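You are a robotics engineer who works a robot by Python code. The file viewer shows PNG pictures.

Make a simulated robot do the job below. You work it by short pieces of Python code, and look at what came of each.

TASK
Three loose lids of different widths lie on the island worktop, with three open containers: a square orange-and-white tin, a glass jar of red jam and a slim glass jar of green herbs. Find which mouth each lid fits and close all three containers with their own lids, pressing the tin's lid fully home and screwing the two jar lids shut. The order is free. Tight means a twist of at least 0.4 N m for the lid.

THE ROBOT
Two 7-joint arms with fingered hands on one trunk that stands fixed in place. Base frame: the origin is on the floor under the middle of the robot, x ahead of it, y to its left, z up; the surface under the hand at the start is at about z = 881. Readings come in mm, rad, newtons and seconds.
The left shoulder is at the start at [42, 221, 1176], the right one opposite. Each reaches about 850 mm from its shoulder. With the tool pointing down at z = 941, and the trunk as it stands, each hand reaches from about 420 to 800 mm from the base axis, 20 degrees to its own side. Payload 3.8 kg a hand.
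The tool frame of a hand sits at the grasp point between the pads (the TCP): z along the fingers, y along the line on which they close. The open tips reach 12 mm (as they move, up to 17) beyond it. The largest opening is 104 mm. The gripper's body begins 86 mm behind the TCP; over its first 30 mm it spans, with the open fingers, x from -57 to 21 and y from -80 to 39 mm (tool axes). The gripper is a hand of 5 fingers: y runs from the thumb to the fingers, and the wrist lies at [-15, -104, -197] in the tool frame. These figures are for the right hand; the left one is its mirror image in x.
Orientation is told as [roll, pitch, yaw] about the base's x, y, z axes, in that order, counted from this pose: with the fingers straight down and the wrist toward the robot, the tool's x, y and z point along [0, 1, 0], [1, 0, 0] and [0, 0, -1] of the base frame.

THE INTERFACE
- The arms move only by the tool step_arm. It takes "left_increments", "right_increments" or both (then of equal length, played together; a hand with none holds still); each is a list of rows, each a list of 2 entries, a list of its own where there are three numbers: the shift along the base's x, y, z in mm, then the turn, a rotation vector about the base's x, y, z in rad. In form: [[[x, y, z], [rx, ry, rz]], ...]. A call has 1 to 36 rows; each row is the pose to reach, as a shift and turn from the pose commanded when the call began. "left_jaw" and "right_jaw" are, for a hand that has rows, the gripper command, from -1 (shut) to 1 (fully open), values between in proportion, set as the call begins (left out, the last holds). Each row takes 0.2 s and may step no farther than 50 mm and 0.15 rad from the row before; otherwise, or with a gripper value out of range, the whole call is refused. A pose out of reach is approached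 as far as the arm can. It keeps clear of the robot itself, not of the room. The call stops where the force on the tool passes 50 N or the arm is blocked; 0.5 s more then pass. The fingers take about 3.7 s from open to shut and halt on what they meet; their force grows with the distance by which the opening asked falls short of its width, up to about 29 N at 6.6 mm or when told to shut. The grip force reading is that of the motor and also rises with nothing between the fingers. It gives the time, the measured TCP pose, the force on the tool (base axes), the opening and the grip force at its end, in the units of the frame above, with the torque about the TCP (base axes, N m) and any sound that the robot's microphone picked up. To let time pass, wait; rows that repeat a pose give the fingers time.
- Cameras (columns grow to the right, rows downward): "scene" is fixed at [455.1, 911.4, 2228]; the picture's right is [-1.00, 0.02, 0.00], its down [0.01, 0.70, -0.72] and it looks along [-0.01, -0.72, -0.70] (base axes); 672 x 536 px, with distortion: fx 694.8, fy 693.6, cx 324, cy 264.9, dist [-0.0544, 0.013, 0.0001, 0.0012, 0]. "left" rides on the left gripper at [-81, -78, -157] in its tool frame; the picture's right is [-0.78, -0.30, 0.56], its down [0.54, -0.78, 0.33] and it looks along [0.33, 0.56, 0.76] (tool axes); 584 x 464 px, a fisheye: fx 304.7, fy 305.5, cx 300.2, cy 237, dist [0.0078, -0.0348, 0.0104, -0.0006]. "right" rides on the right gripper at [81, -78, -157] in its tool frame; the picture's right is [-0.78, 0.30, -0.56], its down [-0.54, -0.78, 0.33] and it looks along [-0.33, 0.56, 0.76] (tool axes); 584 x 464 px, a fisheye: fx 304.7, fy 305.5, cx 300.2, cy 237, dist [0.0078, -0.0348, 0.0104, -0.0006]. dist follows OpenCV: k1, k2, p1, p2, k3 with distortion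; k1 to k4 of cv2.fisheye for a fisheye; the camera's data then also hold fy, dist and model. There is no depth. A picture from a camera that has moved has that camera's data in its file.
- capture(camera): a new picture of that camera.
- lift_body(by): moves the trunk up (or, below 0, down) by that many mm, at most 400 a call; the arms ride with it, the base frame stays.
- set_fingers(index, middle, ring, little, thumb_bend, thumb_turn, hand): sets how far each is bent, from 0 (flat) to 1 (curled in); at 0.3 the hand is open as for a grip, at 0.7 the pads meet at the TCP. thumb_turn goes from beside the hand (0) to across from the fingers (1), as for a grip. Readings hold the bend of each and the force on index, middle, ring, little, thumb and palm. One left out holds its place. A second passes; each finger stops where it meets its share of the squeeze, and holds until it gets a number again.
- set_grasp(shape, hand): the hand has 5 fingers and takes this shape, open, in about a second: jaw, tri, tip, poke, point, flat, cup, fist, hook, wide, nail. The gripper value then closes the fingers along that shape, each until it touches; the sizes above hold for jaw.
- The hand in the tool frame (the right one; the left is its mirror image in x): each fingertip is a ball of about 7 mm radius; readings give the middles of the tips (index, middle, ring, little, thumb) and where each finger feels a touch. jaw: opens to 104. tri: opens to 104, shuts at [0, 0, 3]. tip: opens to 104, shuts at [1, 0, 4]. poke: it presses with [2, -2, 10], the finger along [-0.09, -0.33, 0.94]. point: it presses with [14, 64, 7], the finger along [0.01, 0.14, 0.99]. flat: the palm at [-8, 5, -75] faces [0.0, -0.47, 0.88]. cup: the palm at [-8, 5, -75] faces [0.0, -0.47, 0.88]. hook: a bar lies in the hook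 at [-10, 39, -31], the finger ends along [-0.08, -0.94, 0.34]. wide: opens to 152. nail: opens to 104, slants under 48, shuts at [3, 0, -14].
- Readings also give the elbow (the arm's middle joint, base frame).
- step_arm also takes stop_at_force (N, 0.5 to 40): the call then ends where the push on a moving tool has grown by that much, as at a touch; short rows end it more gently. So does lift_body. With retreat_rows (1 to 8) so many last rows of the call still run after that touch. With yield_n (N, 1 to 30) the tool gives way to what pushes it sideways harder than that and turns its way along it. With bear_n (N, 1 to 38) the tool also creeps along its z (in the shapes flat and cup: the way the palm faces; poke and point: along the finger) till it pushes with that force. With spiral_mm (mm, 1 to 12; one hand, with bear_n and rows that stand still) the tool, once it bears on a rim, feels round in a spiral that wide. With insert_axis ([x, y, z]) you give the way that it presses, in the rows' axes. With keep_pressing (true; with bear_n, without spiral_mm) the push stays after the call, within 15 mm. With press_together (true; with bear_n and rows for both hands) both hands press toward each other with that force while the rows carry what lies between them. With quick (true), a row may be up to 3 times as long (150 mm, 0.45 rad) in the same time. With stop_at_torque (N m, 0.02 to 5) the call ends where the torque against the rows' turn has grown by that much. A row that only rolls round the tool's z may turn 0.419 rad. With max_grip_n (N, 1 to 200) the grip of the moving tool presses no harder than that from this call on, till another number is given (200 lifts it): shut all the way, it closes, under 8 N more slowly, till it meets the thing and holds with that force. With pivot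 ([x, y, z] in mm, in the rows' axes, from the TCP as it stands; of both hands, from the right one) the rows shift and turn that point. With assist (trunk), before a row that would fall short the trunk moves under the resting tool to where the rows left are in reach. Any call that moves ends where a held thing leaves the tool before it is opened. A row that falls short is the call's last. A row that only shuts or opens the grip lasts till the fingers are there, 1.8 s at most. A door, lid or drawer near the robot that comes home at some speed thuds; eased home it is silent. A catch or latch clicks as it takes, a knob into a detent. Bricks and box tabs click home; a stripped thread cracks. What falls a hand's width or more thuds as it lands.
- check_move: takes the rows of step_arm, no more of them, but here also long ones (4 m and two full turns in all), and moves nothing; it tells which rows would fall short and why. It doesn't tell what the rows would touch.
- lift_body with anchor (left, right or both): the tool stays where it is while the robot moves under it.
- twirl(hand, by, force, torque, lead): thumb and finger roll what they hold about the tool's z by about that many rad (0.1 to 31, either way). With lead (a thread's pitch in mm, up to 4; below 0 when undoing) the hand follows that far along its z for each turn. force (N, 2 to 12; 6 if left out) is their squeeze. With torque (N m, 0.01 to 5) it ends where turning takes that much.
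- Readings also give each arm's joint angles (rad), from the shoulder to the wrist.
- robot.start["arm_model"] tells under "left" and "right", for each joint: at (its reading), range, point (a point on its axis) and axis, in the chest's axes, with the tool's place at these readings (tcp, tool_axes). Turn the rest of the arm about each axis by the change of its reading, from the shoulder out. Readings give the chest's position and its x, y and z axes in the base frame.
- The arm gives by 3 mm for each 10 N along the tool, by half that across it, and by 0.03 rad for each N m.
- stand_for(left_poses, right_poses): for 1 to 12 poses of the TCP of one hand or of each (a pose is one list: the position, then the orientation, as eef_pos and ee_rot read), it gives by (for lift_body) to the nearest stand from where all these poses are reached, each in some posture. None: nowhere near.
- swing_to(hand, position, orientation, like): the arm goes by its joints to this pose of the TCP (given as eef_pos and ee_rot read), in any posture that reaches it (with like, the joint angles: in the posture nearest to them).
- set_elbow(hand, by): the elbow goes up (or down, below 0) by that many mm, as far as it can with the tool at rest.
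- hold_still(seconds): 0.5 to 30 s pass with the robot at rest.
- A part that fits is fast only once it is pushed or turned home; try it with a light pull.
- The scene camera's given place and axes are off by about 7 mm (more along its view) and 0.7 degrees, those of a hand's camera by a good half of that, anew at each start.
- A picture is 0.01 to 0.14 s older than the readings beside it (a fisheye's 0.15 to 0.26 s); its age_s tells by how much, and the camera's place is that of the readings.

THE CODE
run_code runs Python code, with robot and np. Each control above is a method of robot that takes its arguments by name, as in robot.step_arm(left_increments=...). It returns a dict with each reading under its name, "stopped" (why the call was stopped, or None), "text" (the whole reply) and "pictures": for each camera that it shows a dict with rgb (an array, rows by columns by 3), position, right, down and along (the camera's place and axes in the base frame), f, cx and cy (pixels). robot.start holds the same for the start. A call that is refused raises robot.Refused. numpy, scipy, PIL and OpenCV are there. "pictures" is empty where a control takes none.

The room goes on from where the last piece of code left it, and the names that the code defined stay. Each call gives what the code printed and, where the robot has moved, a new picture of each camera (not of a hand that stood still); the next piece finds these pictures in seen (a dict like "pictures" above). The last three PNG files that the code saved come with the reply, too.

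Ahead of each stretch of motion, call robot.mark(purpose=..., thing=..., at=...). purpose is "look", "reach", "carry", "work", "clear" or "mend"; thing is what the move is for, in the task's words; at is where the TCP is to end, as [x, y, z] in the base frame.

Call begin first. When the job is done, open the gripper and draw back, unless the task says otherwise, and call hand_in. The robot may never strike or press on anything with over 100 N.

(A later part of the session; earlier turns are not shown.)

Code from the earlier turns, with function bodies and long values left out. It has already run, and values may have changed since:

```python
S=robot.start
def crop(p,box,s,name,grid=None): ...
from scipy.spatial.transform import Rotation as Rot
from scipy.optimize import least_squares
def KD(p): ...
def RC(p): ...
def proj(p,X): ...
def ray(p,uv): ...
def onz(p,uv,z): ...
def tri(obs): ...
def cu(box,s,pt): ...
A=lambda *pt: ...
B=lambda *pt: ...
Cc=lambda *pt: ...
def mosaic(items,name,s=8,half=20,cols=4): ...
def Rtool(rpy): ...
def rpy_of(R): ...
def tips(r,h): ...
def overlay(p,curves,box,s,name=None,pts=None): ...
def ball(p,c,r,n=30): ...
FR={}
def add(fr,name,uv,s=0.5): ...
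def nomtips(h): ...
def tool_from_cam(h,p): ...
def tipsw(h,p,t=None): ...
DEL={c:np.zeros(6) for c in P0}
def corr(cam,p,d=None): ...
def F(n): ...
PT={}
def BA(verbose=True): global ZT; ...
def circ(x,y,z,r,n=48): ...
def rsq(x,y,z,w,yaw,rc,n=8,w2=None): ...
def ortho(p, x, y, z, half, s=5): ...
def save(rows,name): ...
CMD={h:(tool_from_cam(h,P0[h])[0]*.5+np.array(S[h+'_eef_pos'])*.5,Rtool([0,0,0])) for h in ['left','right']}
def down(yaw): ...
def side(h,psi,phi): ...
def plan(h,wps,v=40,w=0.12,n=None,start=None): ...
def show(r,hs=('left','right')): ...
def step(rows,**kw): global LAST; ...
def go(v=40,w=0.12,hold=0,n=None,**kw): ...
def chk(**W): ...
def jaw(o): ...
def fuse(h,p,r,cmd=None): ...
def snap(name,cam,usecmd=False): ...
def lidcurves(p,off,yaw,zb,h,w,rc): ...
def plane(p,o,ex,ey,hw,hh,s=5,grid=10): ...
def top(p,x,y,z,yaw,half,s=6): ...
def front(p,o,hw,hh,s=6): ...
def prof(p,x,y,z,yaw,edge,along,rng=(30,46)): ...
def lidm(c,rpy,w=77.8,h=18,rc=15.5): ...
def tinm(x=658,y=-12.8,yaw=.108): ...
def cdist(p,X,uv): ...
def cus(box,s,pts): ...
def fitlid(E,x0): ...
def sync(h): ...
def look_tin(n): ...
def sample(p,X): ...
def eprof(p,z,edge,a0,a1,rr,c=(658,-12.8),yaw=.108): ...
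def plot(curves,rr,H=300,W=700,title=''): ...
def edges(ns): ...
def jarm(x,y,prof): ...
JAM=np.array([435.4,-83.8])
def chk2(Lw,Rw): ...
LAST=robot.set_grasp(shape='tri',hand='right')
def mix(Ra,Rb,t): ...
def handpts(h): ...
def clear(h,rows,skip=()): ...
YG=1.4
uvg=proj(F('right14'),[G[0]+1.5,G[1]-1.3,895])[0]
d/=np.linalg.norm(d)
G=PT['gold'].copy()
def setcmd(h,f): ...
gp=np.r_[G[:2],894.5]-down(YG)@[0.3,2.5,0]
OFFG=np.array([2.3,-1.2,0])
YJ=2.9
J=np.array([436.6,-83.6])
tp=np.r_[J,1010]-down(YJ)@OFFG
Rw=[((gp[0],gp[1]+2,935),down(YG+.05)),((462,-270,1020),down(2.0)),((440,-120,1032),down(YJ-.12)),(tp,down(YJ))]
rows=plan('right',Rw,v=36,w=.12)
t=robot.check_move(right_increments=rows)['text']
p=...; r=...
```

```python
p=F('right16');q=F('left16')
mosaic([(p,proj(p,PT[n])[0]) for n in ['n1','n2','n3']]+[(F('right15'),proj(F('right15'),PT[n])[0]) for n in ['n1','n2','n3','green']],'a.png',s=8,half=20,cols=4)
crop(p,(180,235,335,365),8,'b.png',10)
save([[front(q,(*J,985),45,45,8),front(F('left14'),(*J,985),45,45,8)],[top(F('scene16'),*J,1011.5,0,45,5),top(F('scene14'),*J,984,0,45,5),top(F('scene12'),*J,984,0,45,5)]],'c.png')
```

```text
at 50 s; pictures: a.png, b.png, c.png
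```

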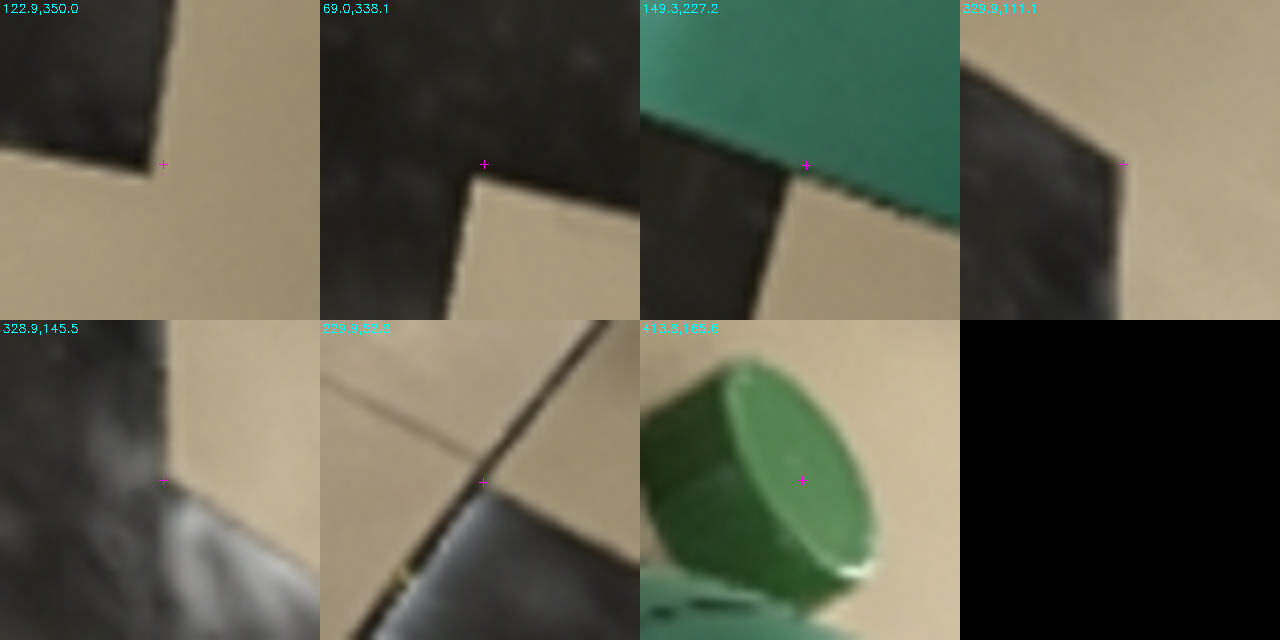

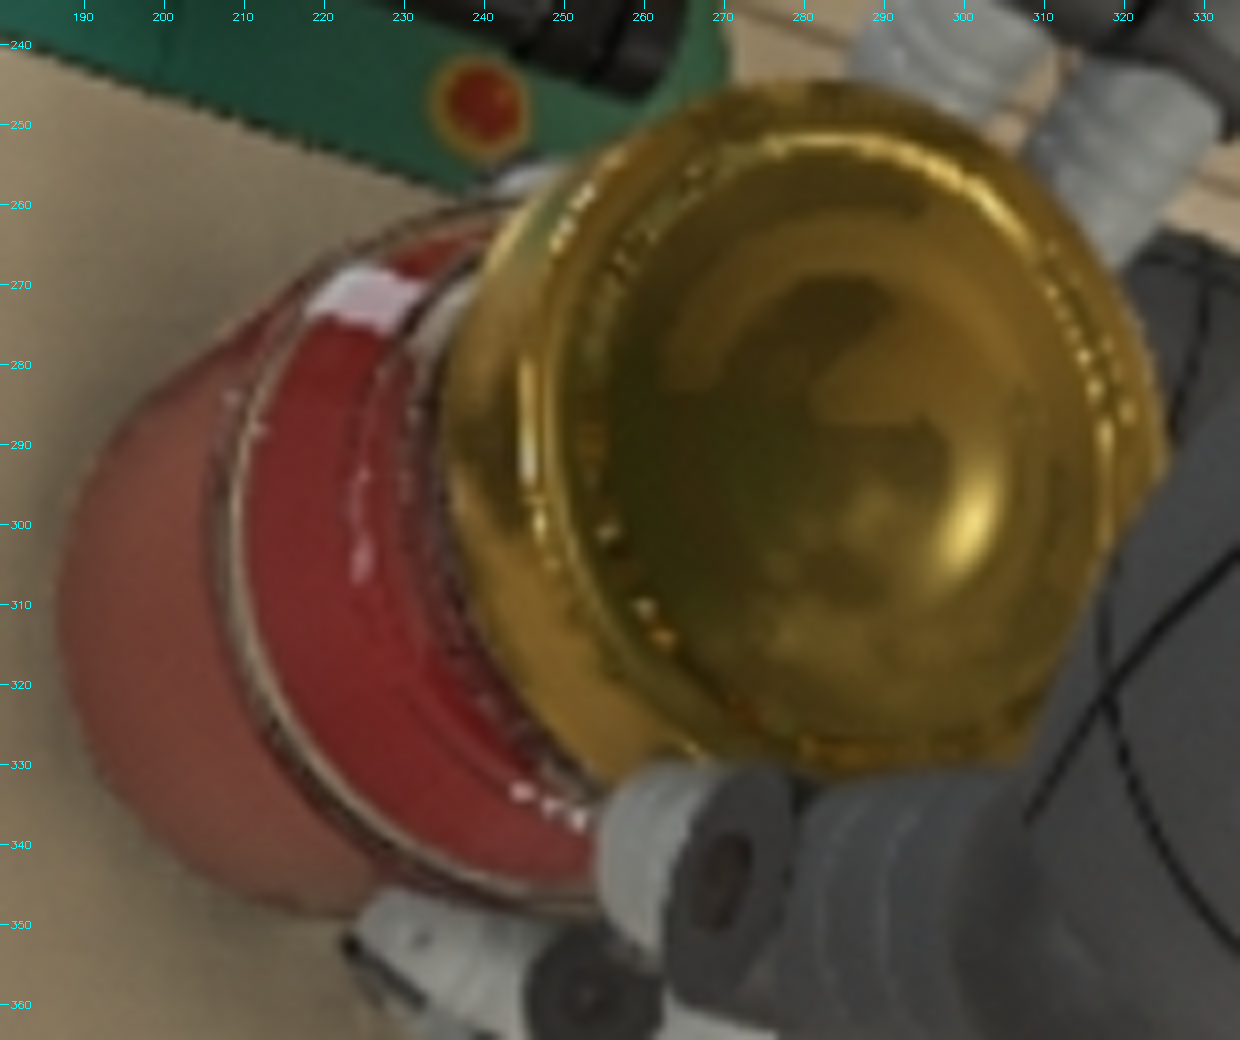

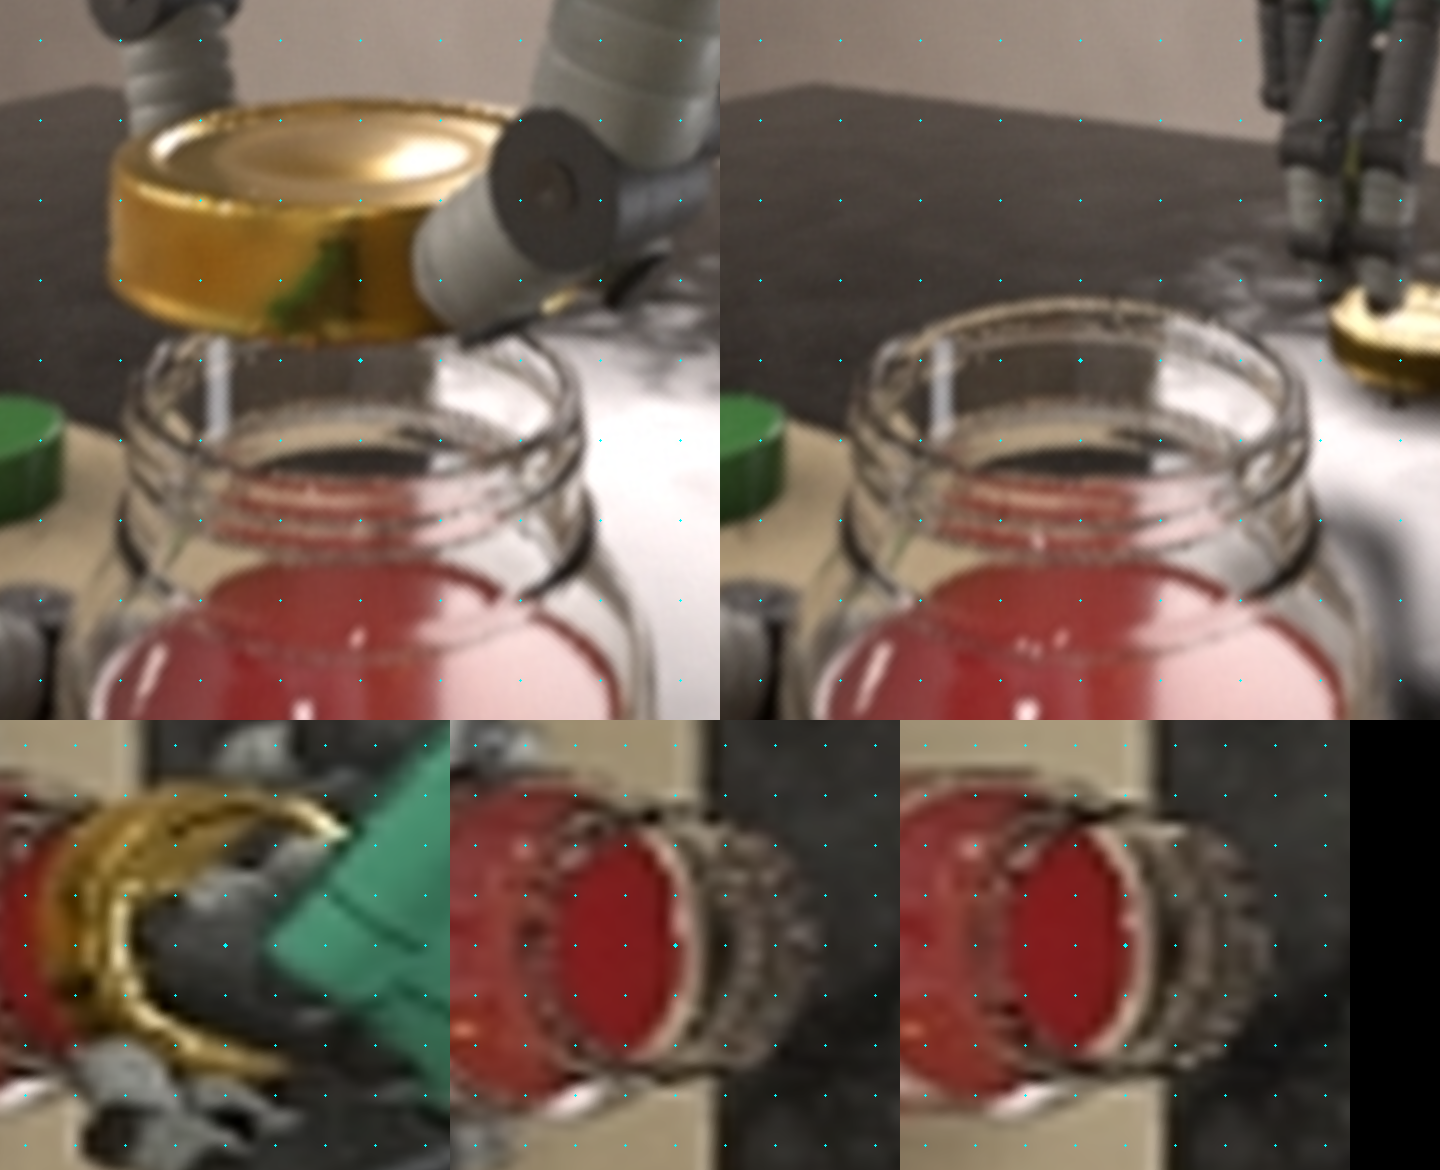

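```python
add('right16','n1',(121.4,351.6));add('right16','n2',(67.3,339.8));add('right16','n3',(147.4,228.0),.8)
add('right15','n1',(330.0,111.1));add('right15','n2',(329.3,145.2));add('right15','n3',(230.1,52.9),.8);add('right15','green',(413.3,164.0),.8)
BA(False); print(DEL,ZT)
p=F('right16');q=F('left16')
def fpx(p0,o,half,s,pts,hh=None):
    hh=half if hh is None else hh
    d=np.array(o,float)-RC(p0)[1]; d[2]=0; d/=np.linalg.norm(d); ex=np.array([d[1],-d[0],0]); P=np.array(pts,float)
    return proj(p0,np.array(o,float)+((P[:,:1]+.5)/s-half)*ex-((P[:,1:]+.5)/s-hh)*np.array([0,0,1.]))
def tcirc(c,tilt,dz,r): return np.array(c)+circ(0,0,dz,r,90)@Rot.from_rotvec([tilt[0],tilt[1],0]).as_matrix().T
q0=corr('left',FR['left16'][1],np.r_[-0.61,2.68,2.09,np.radians([-0.02,-0.52,-0.28])])
Lt=fpx(q0,(*J,985),45,8,[(130,143),(200,115),(280,103),(360,99),(440,102),(510,113),(130,185),(200,205),(300,213),(400,210)])
Lb=fpx(q0,(*J,985),45,8,[(109,265),(113,287),(150,312),(200,328),(270,340),(350,344),(420,337),(570,305)])
Lr=fpx(q0,(*J,985),45,8,[(132,385),(160,345),(540,340),(575,385),(207,320),(277,302),(357,296),(437,302),(507,323)])
Rt_=cus((180,235),8,[(700,100),(820,80),(950,108),(1050,180),(1130,290),(1165,430),(620,145),(527,420),(545,550),(690,750)])
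Rb=cus((180,235),8,[(490,250),(455,340),(443,440),(455,550),(490,660),(550,750)])
Rr=cus((180,235),8,[(415,400),(412,470),(422,560),(455,670),(520,755)])
Rbase=cus((180,235),8,[(130,420),(75,500),(55,620),(85,750),(170,860),(280,908)])
def res(x):
    b=tcirc(x[:3],x[3:5],0,x[5]); t=tcirc(x[:3],x[3:5],x[6],x[7])
    return np.r_[cdist(q,t,Lt),cdist(q,b,Lb),cdist(p,t,Rt_),cdist(p,b,Rb)]
s=least_squares(res,[*J,998,0,0,30,13,29.3],x_scale='jac'); lid=s.x; print('lid',s.x[:3],np.degrees(s.x[3:5]),s.x[5:],s.fun)
def res(x):
    t=tcirc(x[:3],x[3:5],0,x[5]); b=tcirc(x[:3],x[3:5],-98,x[6])
    return np.r_[cdist(q,t,Lr),cdist(p,t,Rr)*.5,cdist(p,b,Rbase),x[3:5]/.02,(x[5]-27.3),(x[6]-35.3),(x[2]-984)*.5]
s=least_squares(res,[*J,984,0,0,27.3,35.3],x_scale='jac'); jar=s.x; print('jar',s.x[:3],np.degrees(s.x[3:5]),s.x[5:],s.fun)
t,Rt=p['tool']; print('lid bottom in tool',Rt.T@(lid[:3]-t))
```

```text
{'scene': array([ 2.61, -0.14, -6.19,  0.  , -0.01, -0.  ]), 'right': array([ 3.09,  3.08,  2.58,  0.  , -0.  , -0.01]), 'left': array([-0.73,  2.46,  2.45, -0.  , -0.01, -0.  ])} 881.3791066698261
lid [438.5  -85.15 998.27] [-1.03  0.69] [30.97 12.89 29.73] [-0.29  0.34  0.31  0.23  0.04 -0.51  0.71  0.32 -0.12 -0.45 -0.45  0.1  -0.13 -0.22 -0.09  0.04 -0.59  0.85 -0.14 -0.65  0.15  0.36  0.56 -0.66  0.92 -0.34
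  0.21 -0.75 -0.14 -0.45 -0.62 -0.4   0.68  1.35]
jar [438.68 -84.72 982.79] [-0.04  0.77] [27.55 35.07] [-0.04  0.03 -0.66  0.2   0.25  0.33  0.23  0.15 -0.53  0.31 -0.17 -0.32  0.28  0.49  0.31  0.32 -0.25 -0.22  0.11 -0.5  -0.04  0.67  0.25 -0.23 -0.61]
lid bottom in tool [ 1.86 -2.06 12.95]
at 50 s; pictures: none, as the robot has not moved
```

```python
robot.mark(purpose='carry',thing="the jam jar's gold lid",at=[437,-82,990])
rows=[[[0.1*min(1,k/3),0.3*min(1,k/3),-z],[0.008*min(1,k/3),0,0]] for k,z in enumerate([3,7,11,14,16,18,20,22,24,26],1)]
r=step({'right':rows},stop_at_force=3); show(r,['left'])
J=jar[:2].copy()
def look_jam(n,z=985):
    p=snap('right%d'%n,'right'); q=snap('left%d'%n,'left'); snap('scene%d'%n,'scene')
    t,Rt=p['tool']
    save([[front(q,(*J,z),45,40,8),plane(p,t,-Rt[:,0],Rt[:,1],45,45,7)]],'a.png')
look_jam(17)
```

```text
t 51.6 stopped: stopped in row 6 (right hand): the force on the tool changed by as much as was asked; the commanded pose now lies on the row's line, as far along as the tool got
right pos [437.1, -82.3, 997.0] rot [-0.008, -0.001, 2.894] F [0.5, 0.5, 1.7] M [0.0, 0.01, -0.01] open 45.2 grip 29.3
   ff [14.4, 17.8, 0.0, 0.1, 30.2, 0.1] tips [[7.9, 32.0, 4.6], [-9.0, 30.3, 4.5], [-25.6, -4.7, -64.7], [-37.2, -5.8, -70.0], [0.2, -37.0, 2.6]] q [1.681, 0.487, -1.515, 1.382, 2.173, -1.862, -1.894] elbow [313.0, -330.9, 1179.3]
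  | left_touch: [[-5.6, 38.6, 4.0], [11.0, 37.7, 3.9], [27.2, 36.7, 2.2], -, [-0.5, -31.6, 3.2]]
  | right_touch: [[6.6, 28.0, 3.3], [-8.2, 27.2, 4.1], -, -, [0.2, -32.3, 3.0]]
  | right joints allow a turn about the tool's z of: [5.061, -1.222]
  | stopped in row 6 (right hand): the force on the tool changed by as much as was asked; the commanded pose now lies on the row's line, as far along as the tool got
   cmd right [437.1 -82.3 997. ] [-0.008, -0.001, 2.894]
t 51.6 stopped: stopped in row 6 (right hand): the force on the tool changed by as much as was asked; the commanded pose now lies on the row's line, as far along as the tool got
left pos [432.8, -80.3, 931.8] rot [-1.308, -0.003, 0.003] F [-0.2, 0.6, -0.1] M [0.06, -0.02, 0.07] open 60.4 grip 22.4
   ff [11.1, 6.3, 3.3, 0.0, 20.8, 0.0] tips [[-5.7, 42.3, 3.9], [11.4, 42.1, 4.3], [26.5, 42.1, -0.5], [42.5, 39.0, -11.4], [0.1, -35.8, 3.2]] q [0.326, 0.585, -0.784, 2.07, -2.606, 0.398, -1.696] elbow [118.5, 363.7, 930.4]
  | left_touch: [[-5.6, 38.6, 4.0], [11.0, 37.7, 3.9], [27.2, 36.7, 2.2], -, [-0.5, -31.6, 3.2]]
  | right_touch: [[6.6, 28.0, 3.3], [-8.2, 27.2, 4.1], -, -, [0.2, -32.3, 3.0]]
  | right joints allow a turn about the tool's z of: [5.061, -1.222]
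  | stopped in row 6 (right hand): the force on the tool changed by as much as was asked; the commanded pose now lies on the row's line, as far along as the tool got
right17 tool [436.95 -82.37 996.95] [-0.0085, -0.0016, 2.8953]
left17 tool [433.31 -80.02 931.15] [-1.3074, -0.0033, 0.0026]
at 52 s; pictures: scene, right, a.png
```

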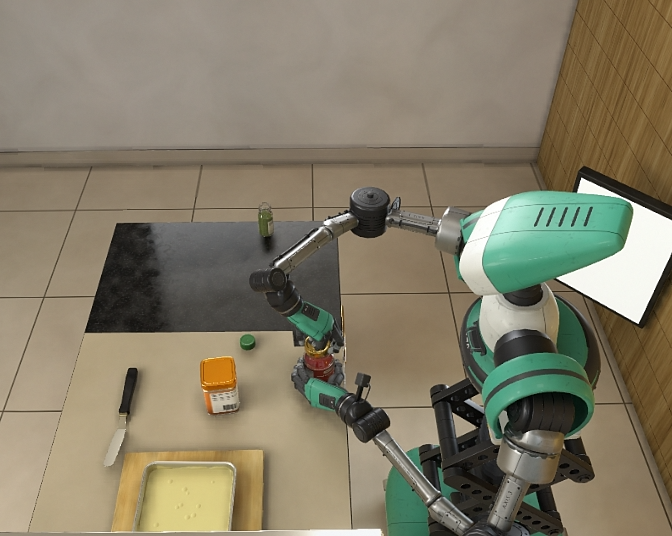

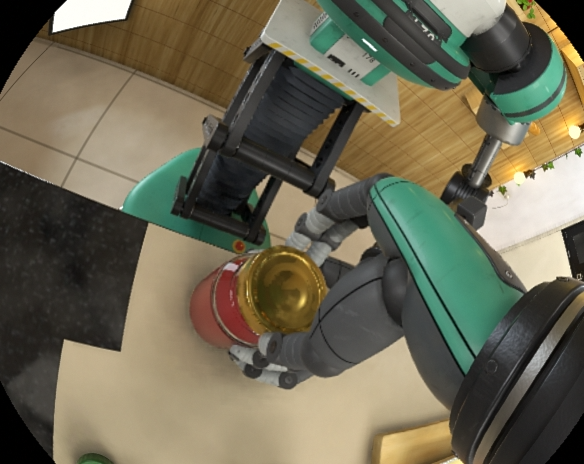

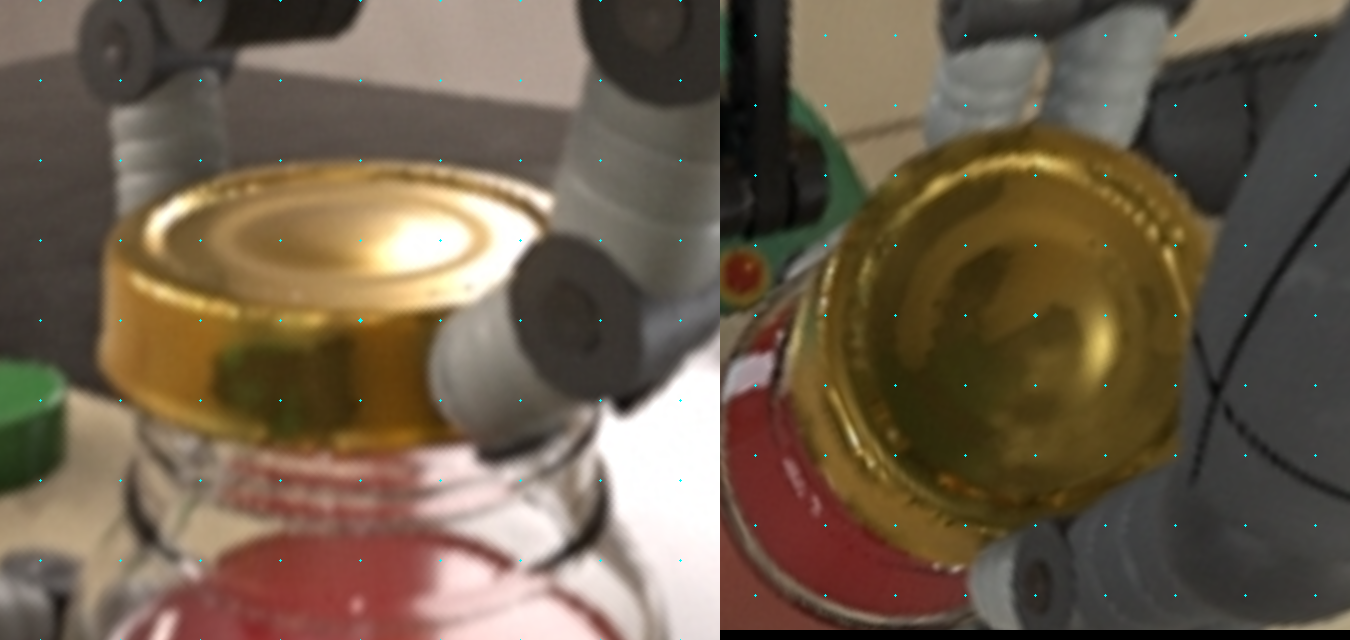

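```python
p=F('right17');q=F('left17')
save([[top(p,*J,984.5,0,42,8),top(p,*J,997,0,42,8)],[top(p,*J,951,0,42,8),top(p,*J,885,0,42,8)]],'a.png')
save([[top(F('right16'),*J,951,0,42,8),top(F('right16'),*J,983,0,42,8)],[top(F('left1'),*JAM,951,0,42,8),top(F('left2'),*JAM,983.5,0,42,8)]],'b.png')
save([[front(F('left14'),(*J,985),42,35,9),front(F('left17'),(*J,985),42,35,9)],[front(F('left12'),(*JAM,985),42,35,9),front(F('left16'),(*J,998),42,35,9)]],'c.png')
print(q['position'],p['position'])
```

```text
[ 354.25   48.77 1046.79] [ 494.   -176.54 1151.9 ]
at 52 s; pictures: a.png, b.png, c.png
```

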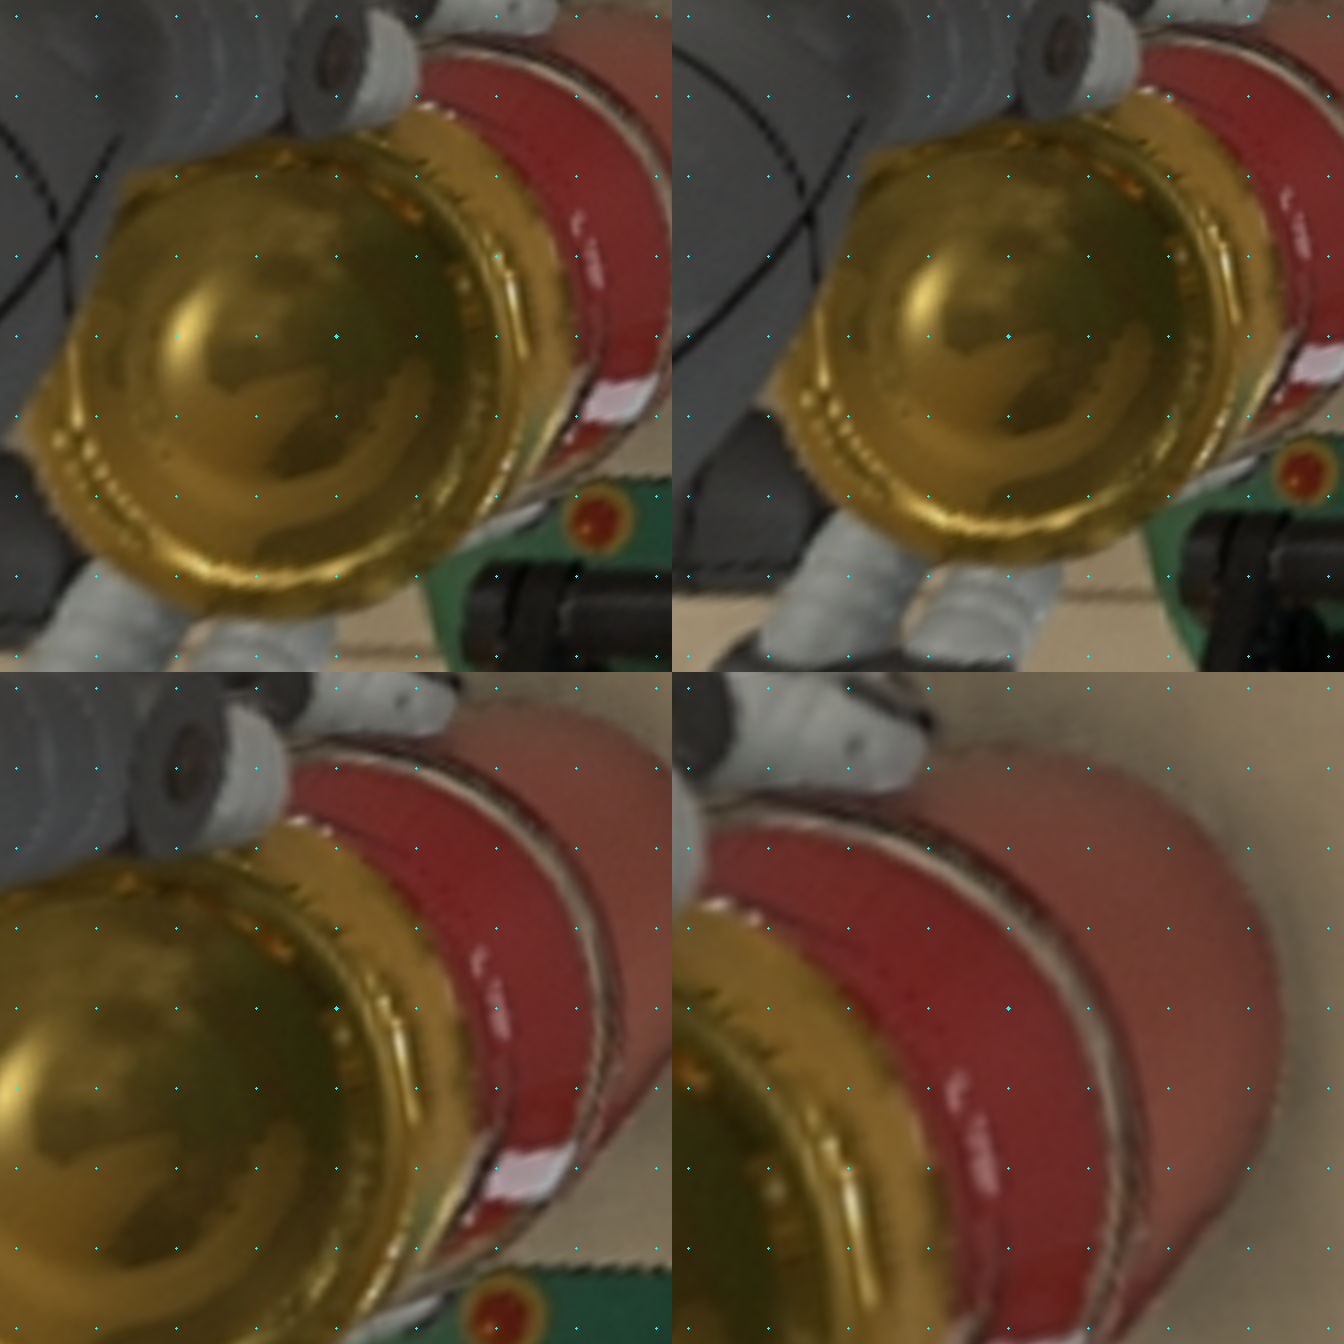

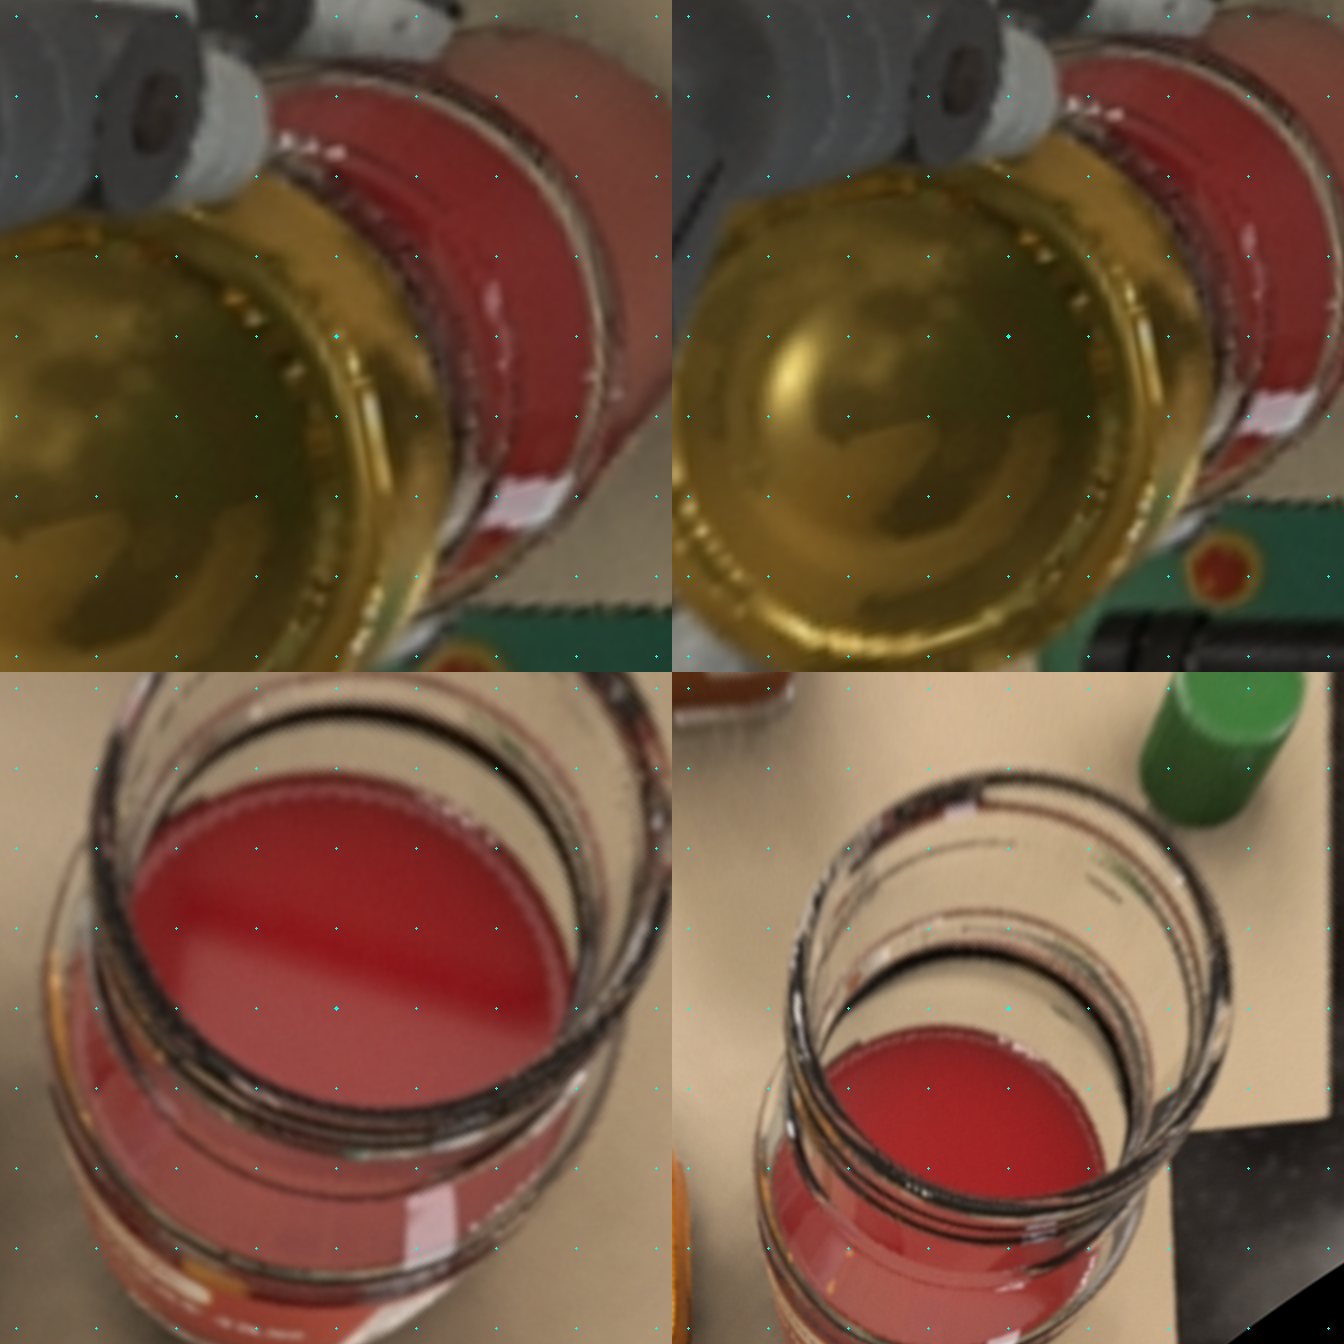

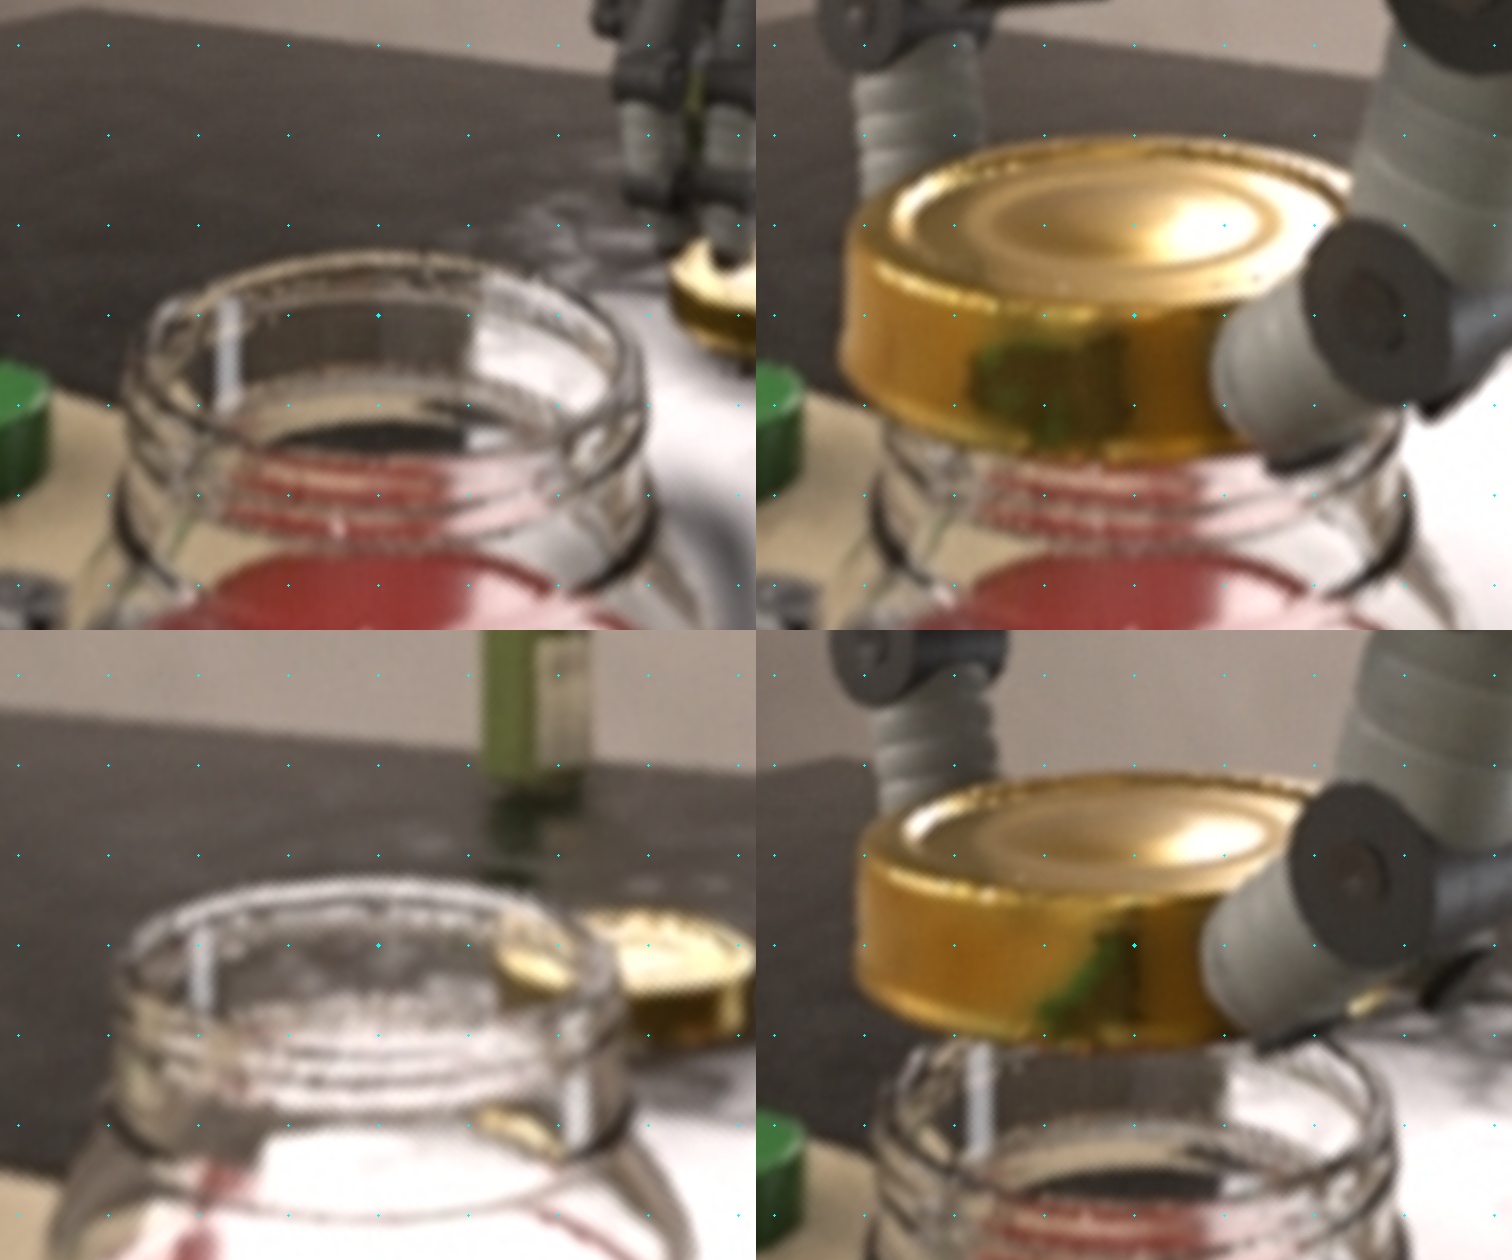

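```python
robot.mark(purpose='carry',thing="the jam jar's gold lid",at=[435,-83,990])
sh=np.array([-2.1,-0.45,0])
rows=[[(sh*f+[0,0,z]).tolist(),[0,0,0]] for f,z in [(.3,1.5),(1,1.5),(1,0),(1,-1.5),(1,-3),(1,-4.5),(1,-6),(1,-7.5),(1,-9),(1,-10.5),(1,-12)]]
r=step({'right':rows},stop_at_force=3.5); show(r,['left'])
look_jam(18)
```

```text
t 53.2 stopped: stopped in row 6 (right hand): the force on the tool changed by as much as was asked; the commanded pose now lies on the row's line, as far along as the tool got
right pos [435.9, -81.4, 997.6] rot [-0.008, -0.001, 2.894] F [-0.8, -0.2, 0.7] M [0.02, 0.02, 0.01] open 45.2 grip 29.0
   ff [14.6, 17.4, 0.0, 0.1, 30.0, 0.0] tips [[7.9, 32.0, 4.6], [-9.0, 30.3, 4.5], [-25.6, -4.7, -64.7], [-37.2, -5.8, -70.0], [0.2, -37.0, 2.6]] q [1.677, 0.492, -1.511, 1.393, 2.171, -1.862, -1.888] elbow [315.8, -332.7, 1178.6]
  | left_touch: [[-5.2, 37.8, 4.8], [9.7, 37.7, 3.0], [27.9, 36.2, 1.8], -, [0.7, -31.8, 2.8]]
  | right_touch: [[5.8, 27.1, 3.8], [-8.1, 27.0, 3.4], -, -, [-0.5, -32.2, 3.2]]
  | right joints allow a turn about the tool's z of: [5.061, -1.222]
  | stopped in row 6 (right hand): the force on the tool changed by as much as was asked; the commanded pose now lies on the row's line, as far along as the tool got
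   cmd right [435.9 -81.4 997.6] [-0.008, -0.001, 2.894]
t 53.2 stopped: stopped in row 6 (right hand): the force on the tool changed by as much as was asked; the commanded pose now lies on the row's line, as far along as the tool got
left pos [432.8, -80.3, 931.7] rot [-1.308, -0.003, 0.003] F [-0.6, 0.1, -0.6] M [0.01, -0.04, 0.06] open 60.3 grip 21.7
   ff [11.0, 6.2, 3.4, 0.0, 21.1, 0.0] tips [[-5.7, 42.3, 3.9], [11.4, 42.1, 4.3], [26.5, 42.1, -0.5], [42.5, 39.0, -11.4], [0.1, -35.8, 3.2]] q [0.326, 0.585, -0.784, 2.07, -2.608, 0.396, -1.698] elbow [118.5, 363.7, 930.4]
  | left_touch: [[-5.2, 37.8, 4.8], [9.7, 37.7, 3.0], [27.9, 36.2, 1.8], -, [0.7, -31.8, 2.8]]
  | right_touch: [[5.8, 27.1, 3.8], [-8.1, 27.0, 3.4], -, -, [-0.5, -32.2, 3.2]]
  | right joints allow a turn about the tool's z of: [5.061, -1.222]
  | stopped in row 6 (right hand): the force on the tool changed by as much as was asked; the commanded pose now lies on the row's line, as far along as the tool got
right18 tool [434.91 -81.97 997.16] [-0.0086, -0.0017, 2.8945]
left18 tool [433.26 -80.03 931.09] [-1.3074, -0.0037, 0.0026]
at 53 s; pictures: scene, a.png
```

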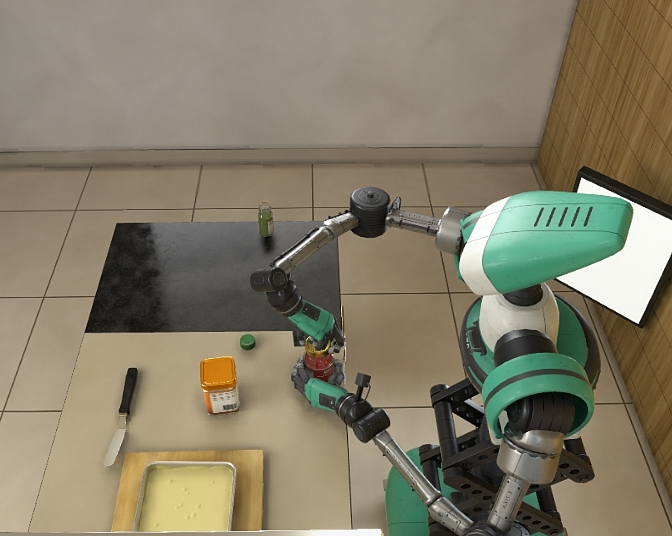

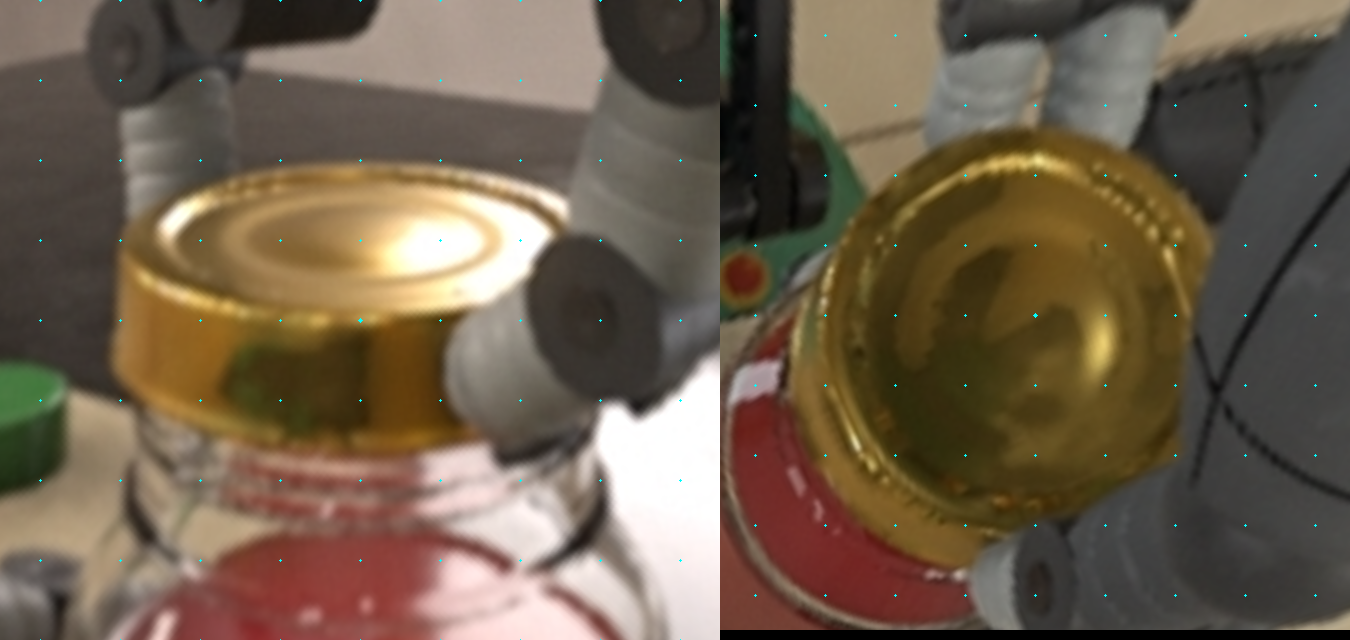

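```python
print([k for k in robot.capture(camera='left').keys()])
robot.mark(purpose='work',thing="the jam jar's gold lid",at=[435,-82,991])
r=step({'right':[[[0,0,0],[0,0,0]]]*3},bear_n=5,spiral_mm=3); show(r,['left'])
look_jam(19)
```

```text
['stopped', 'text', 'taken', 'pictures']
t 57.9 stopped: stopped in row 3 (right hand): it sank and bears again, or is held from two sides; the commanded pose is now the measured one
right pos [434.4, -80.3, 988.2] rot [-0.002, 0.01, 2.895] F [0.8, 1.8, 1.3] M [-0.03, 0.01, 0.02] open 45.2 grip 29.0
   ff [14.3, 17.2, 0.0, 0.1, 29.4, 0.0] tips [[9.1, 30.3, 4.1], [-8.0, 29.7, 3.1], [-25.6, -4.7, -64.7], [-37.2, -5.8, -70.0], [0.2, -37.0, 2.6]] q [1.662, 0.494, -1.508, 1.408, 2.149, -1.848, -1.883] elbow [312.8, -331.6, 1172.6]
  | left_mean force: [-0.21, -0.7, 0.01]
  | left_touch: [[-6.1, 37.0, 4.0], [11.2, 38.2, 2.8], [27.7, 37.1, 1.3], -, [-0.6, -30.6, 3.2]]
  | right_mean force: [-0.29, 0.5, 3.28]
  | right_touch: [[7.8, 27.0, 3.7], [-5.7, 26.8, 2.6], -, -, [0.4, -33.0, 3.1]]
  | right joints allow a turn about the tool's z of: [4.538, -1.222]
  | the right tool went since the first touch: [-1.4, 1.7, -7.5]
  | stopped in row 3 (right hand): it sank and bears again, or is held from two sides; the commanded pose is now the measured one
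   cmd right [434.4 -80.3 988.2] [-0.002, 0.01, 2.895]
t 57.9 stopped: stopped in row 3 (right hand): it sank and bears again, or is held from two sides; the commanded pose is now the measured one
left pos [432.8, -80.3, 931.5] rot [-1.308, -0.006, 0.002] F [0.5, -0.3, 0.6] M [-0.01, -0.11, -0.02] open 60.1 grip 22.4
   ff [11.0, 6.6, 3.4, 0.0, 20.9, 0.1] tips [[-5.7, 42.3, 3.9], [11.1, 42.7, 4.1], [26.5, 42.1, -0.5], [42.5, 39.0, -11.4], [-1.1, -35.6, 3.6]] q [0.326, 0.585, -0.785, 2.066, -2.606, 0.393, -1.7] elbow [118.5, 363.7, 930.4]
  | left_mean force: [-0.21, -0.7, 0.01]
  | left_touch: [[-6.1, 37.0, 4.0], [11.2, 38.2, 2.8], [27.7, 37.1, 1.3], -, [-0.6, -30.6, 3.2]]
  | right_mean force: [-0.29, 0.5, 3.28]
  | right_touch: [[7.8, 27.0, 3.7], [-5.7, 26.8, 2.6], -, -, [0.4, -33.0, 3.1]]
  | right joints allow a turn about the tool's z of: [4.538, -1.222]
  | the right tool went since the first touch: [-1.4, 1.7, -7.5]
  | stopped in row 3 (right hand): it sank and bears again, or is held from two sides; the commanded pose is now the measured one
right19 tool [433.62 -80.54 988.52] [-0.0038, 0.0097, 2.8957]
left19 tool [432.86 -79.98 931.88] [-1.3083, -0.0067, 0.0015]
at 58 s; pictures: scene, right, a.png
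```

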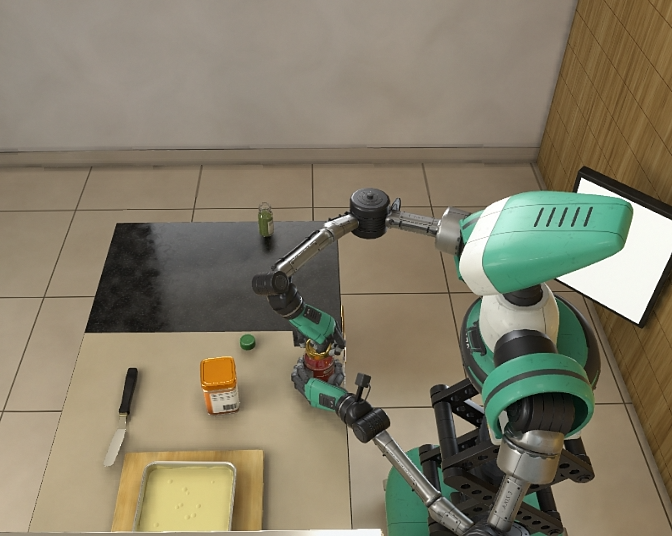

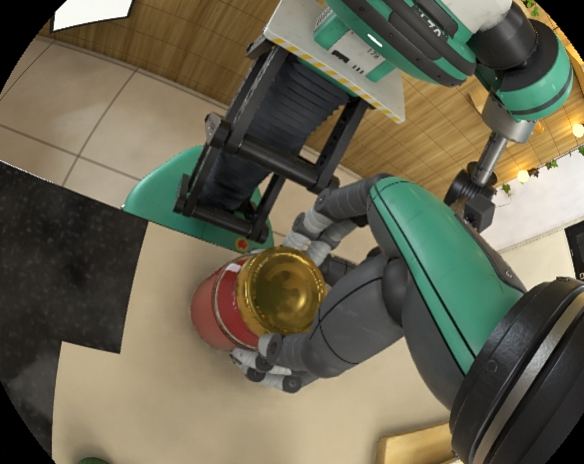

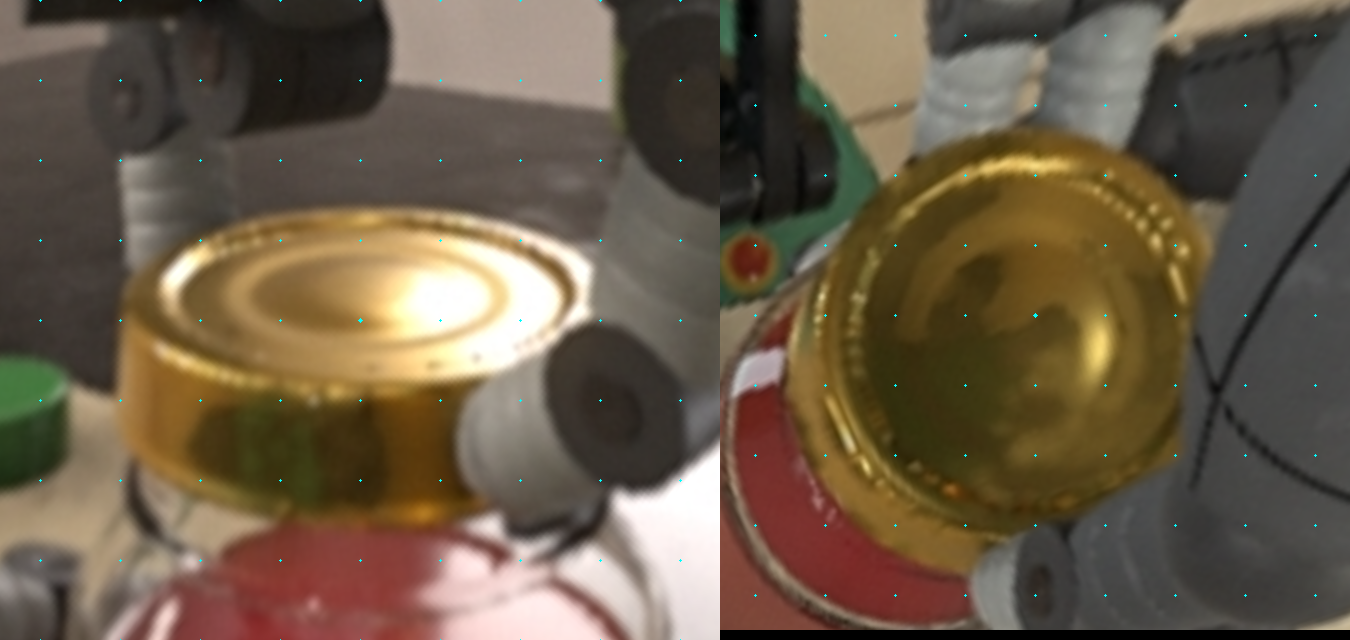

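```python
def screw(h,ang,off,dq=0.13,torque=0.3,bear=4,axis=(0,0,-1),ramp=True):
    Rt=Rtool(LAST[h+'_ee_rot']); ax=np.array(axis,float); ax/=np.linalg.norm(ax)
    st=([dq*.4,dq*.75] if ramp else []); n=int(np.ceil((ang-sum(st))/dq)); st+= [(ang-sum(st))/n]*n
    rows=[[[0,0,0],(ax*a).tolist()] for a in np.cumsum(st)]
    kw=dict(pivot=(Rt@off).tolist(),stop_at_torque=torque)
    if bear: kw['bear_n']=bear
    r=step({h:rows},**kw); sync(h)
    o='left' if h=='right' else 'right'
    print(o,'F',r[o+'_force'],'M',r[o+'_moment'],r[o+'_finger forces'],r[o+'_eef_pos'],r[o+'_ee_rot'])
    return r
def show(r,hs=('left','right')):
    print('t',r['time_s'],'stopped:',r['stopped'])
    for h in hs:
        print(h,'pos',r[h+'_eef_pos'],'rot',np.round(r[h+'_ee_rot'],3).tolist(),'F',r[h+'_force'],'M',r[h+'_moment'],'open',r[h+'_opening'],'grip',r[h+'_finger_force'])
        print('   ff',r[h+'_finger forces'],'tips',np.array(r[h+'_fingertips']).tolist(),'q',r[h+'_joint angles'],'elbow',r[h+'_elbow'])
    for l in r['text'].split('\n'):
        if l.split(':')[0] not in S and l!=r['stopped'] and not any(l.startswith(o) for o in ('left','right') if o not in hs): print('  |',l)
robot.mark(purpose='work',thing="the jam jar's gold lid",at=[436,-82,986])
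OFFG=np.array([1.8,-2.6,0])
r=screw('right',2.4,OFFG,axis=(-0.006,0,-1))
look_jam(20,975)
```

```text
t 62.3 stopped: None
right pos [439.5, -84.4, 987.8] rot [-0.003, 0.013, 0.5] F [-1.1, -1.7, 4.9] M [0.05, -0.03, 0.07] open 45.2 grip 29.3
   ff [13.7, 15.6, 0.1, 0.1, 28.9, 0.0] tips [[9.1, 30.3, 4.1], [-8.0, 29.7, 3.1], [-25.6, -4.7, -64.7], [-37.2, -5.8, -70.0], [2.4, -38.4, 3.1]] q [1.684, 0.986, -1.538, 2.241, 1.131, -1.154, 0.848] elbow [227.0, -448.4, 1176.1]
  | right_touch: [[7.7, 27.5, 4.0], [-6.2, 26.0, 3.3], -, -, [2.3, -32.5, 2.7]]
  | right joints allow a turn about the tool's z of: [2.269, -3.665]
   cmd right [439.5 -84.4 987.8] [-0.003, 0.013, 0.5]
left F [0.0, 0.6, 1.2] M [0.04, -0.03, -0.06] [11.5, 6.1, 3.1, 0.0, 20.0, 0.0] [432.6, -80.1, 931.5] [-1.309, -0.003, 0.0]
right20 tool [439.01 -84.   987.02] [-0.0031, 0.0137, 0.5]
left20 tool [432.85 -79.69 930.73] [-1.3074, -0.0037, -0.0005]
at 62 s; pictures: scene, right, a.png
```

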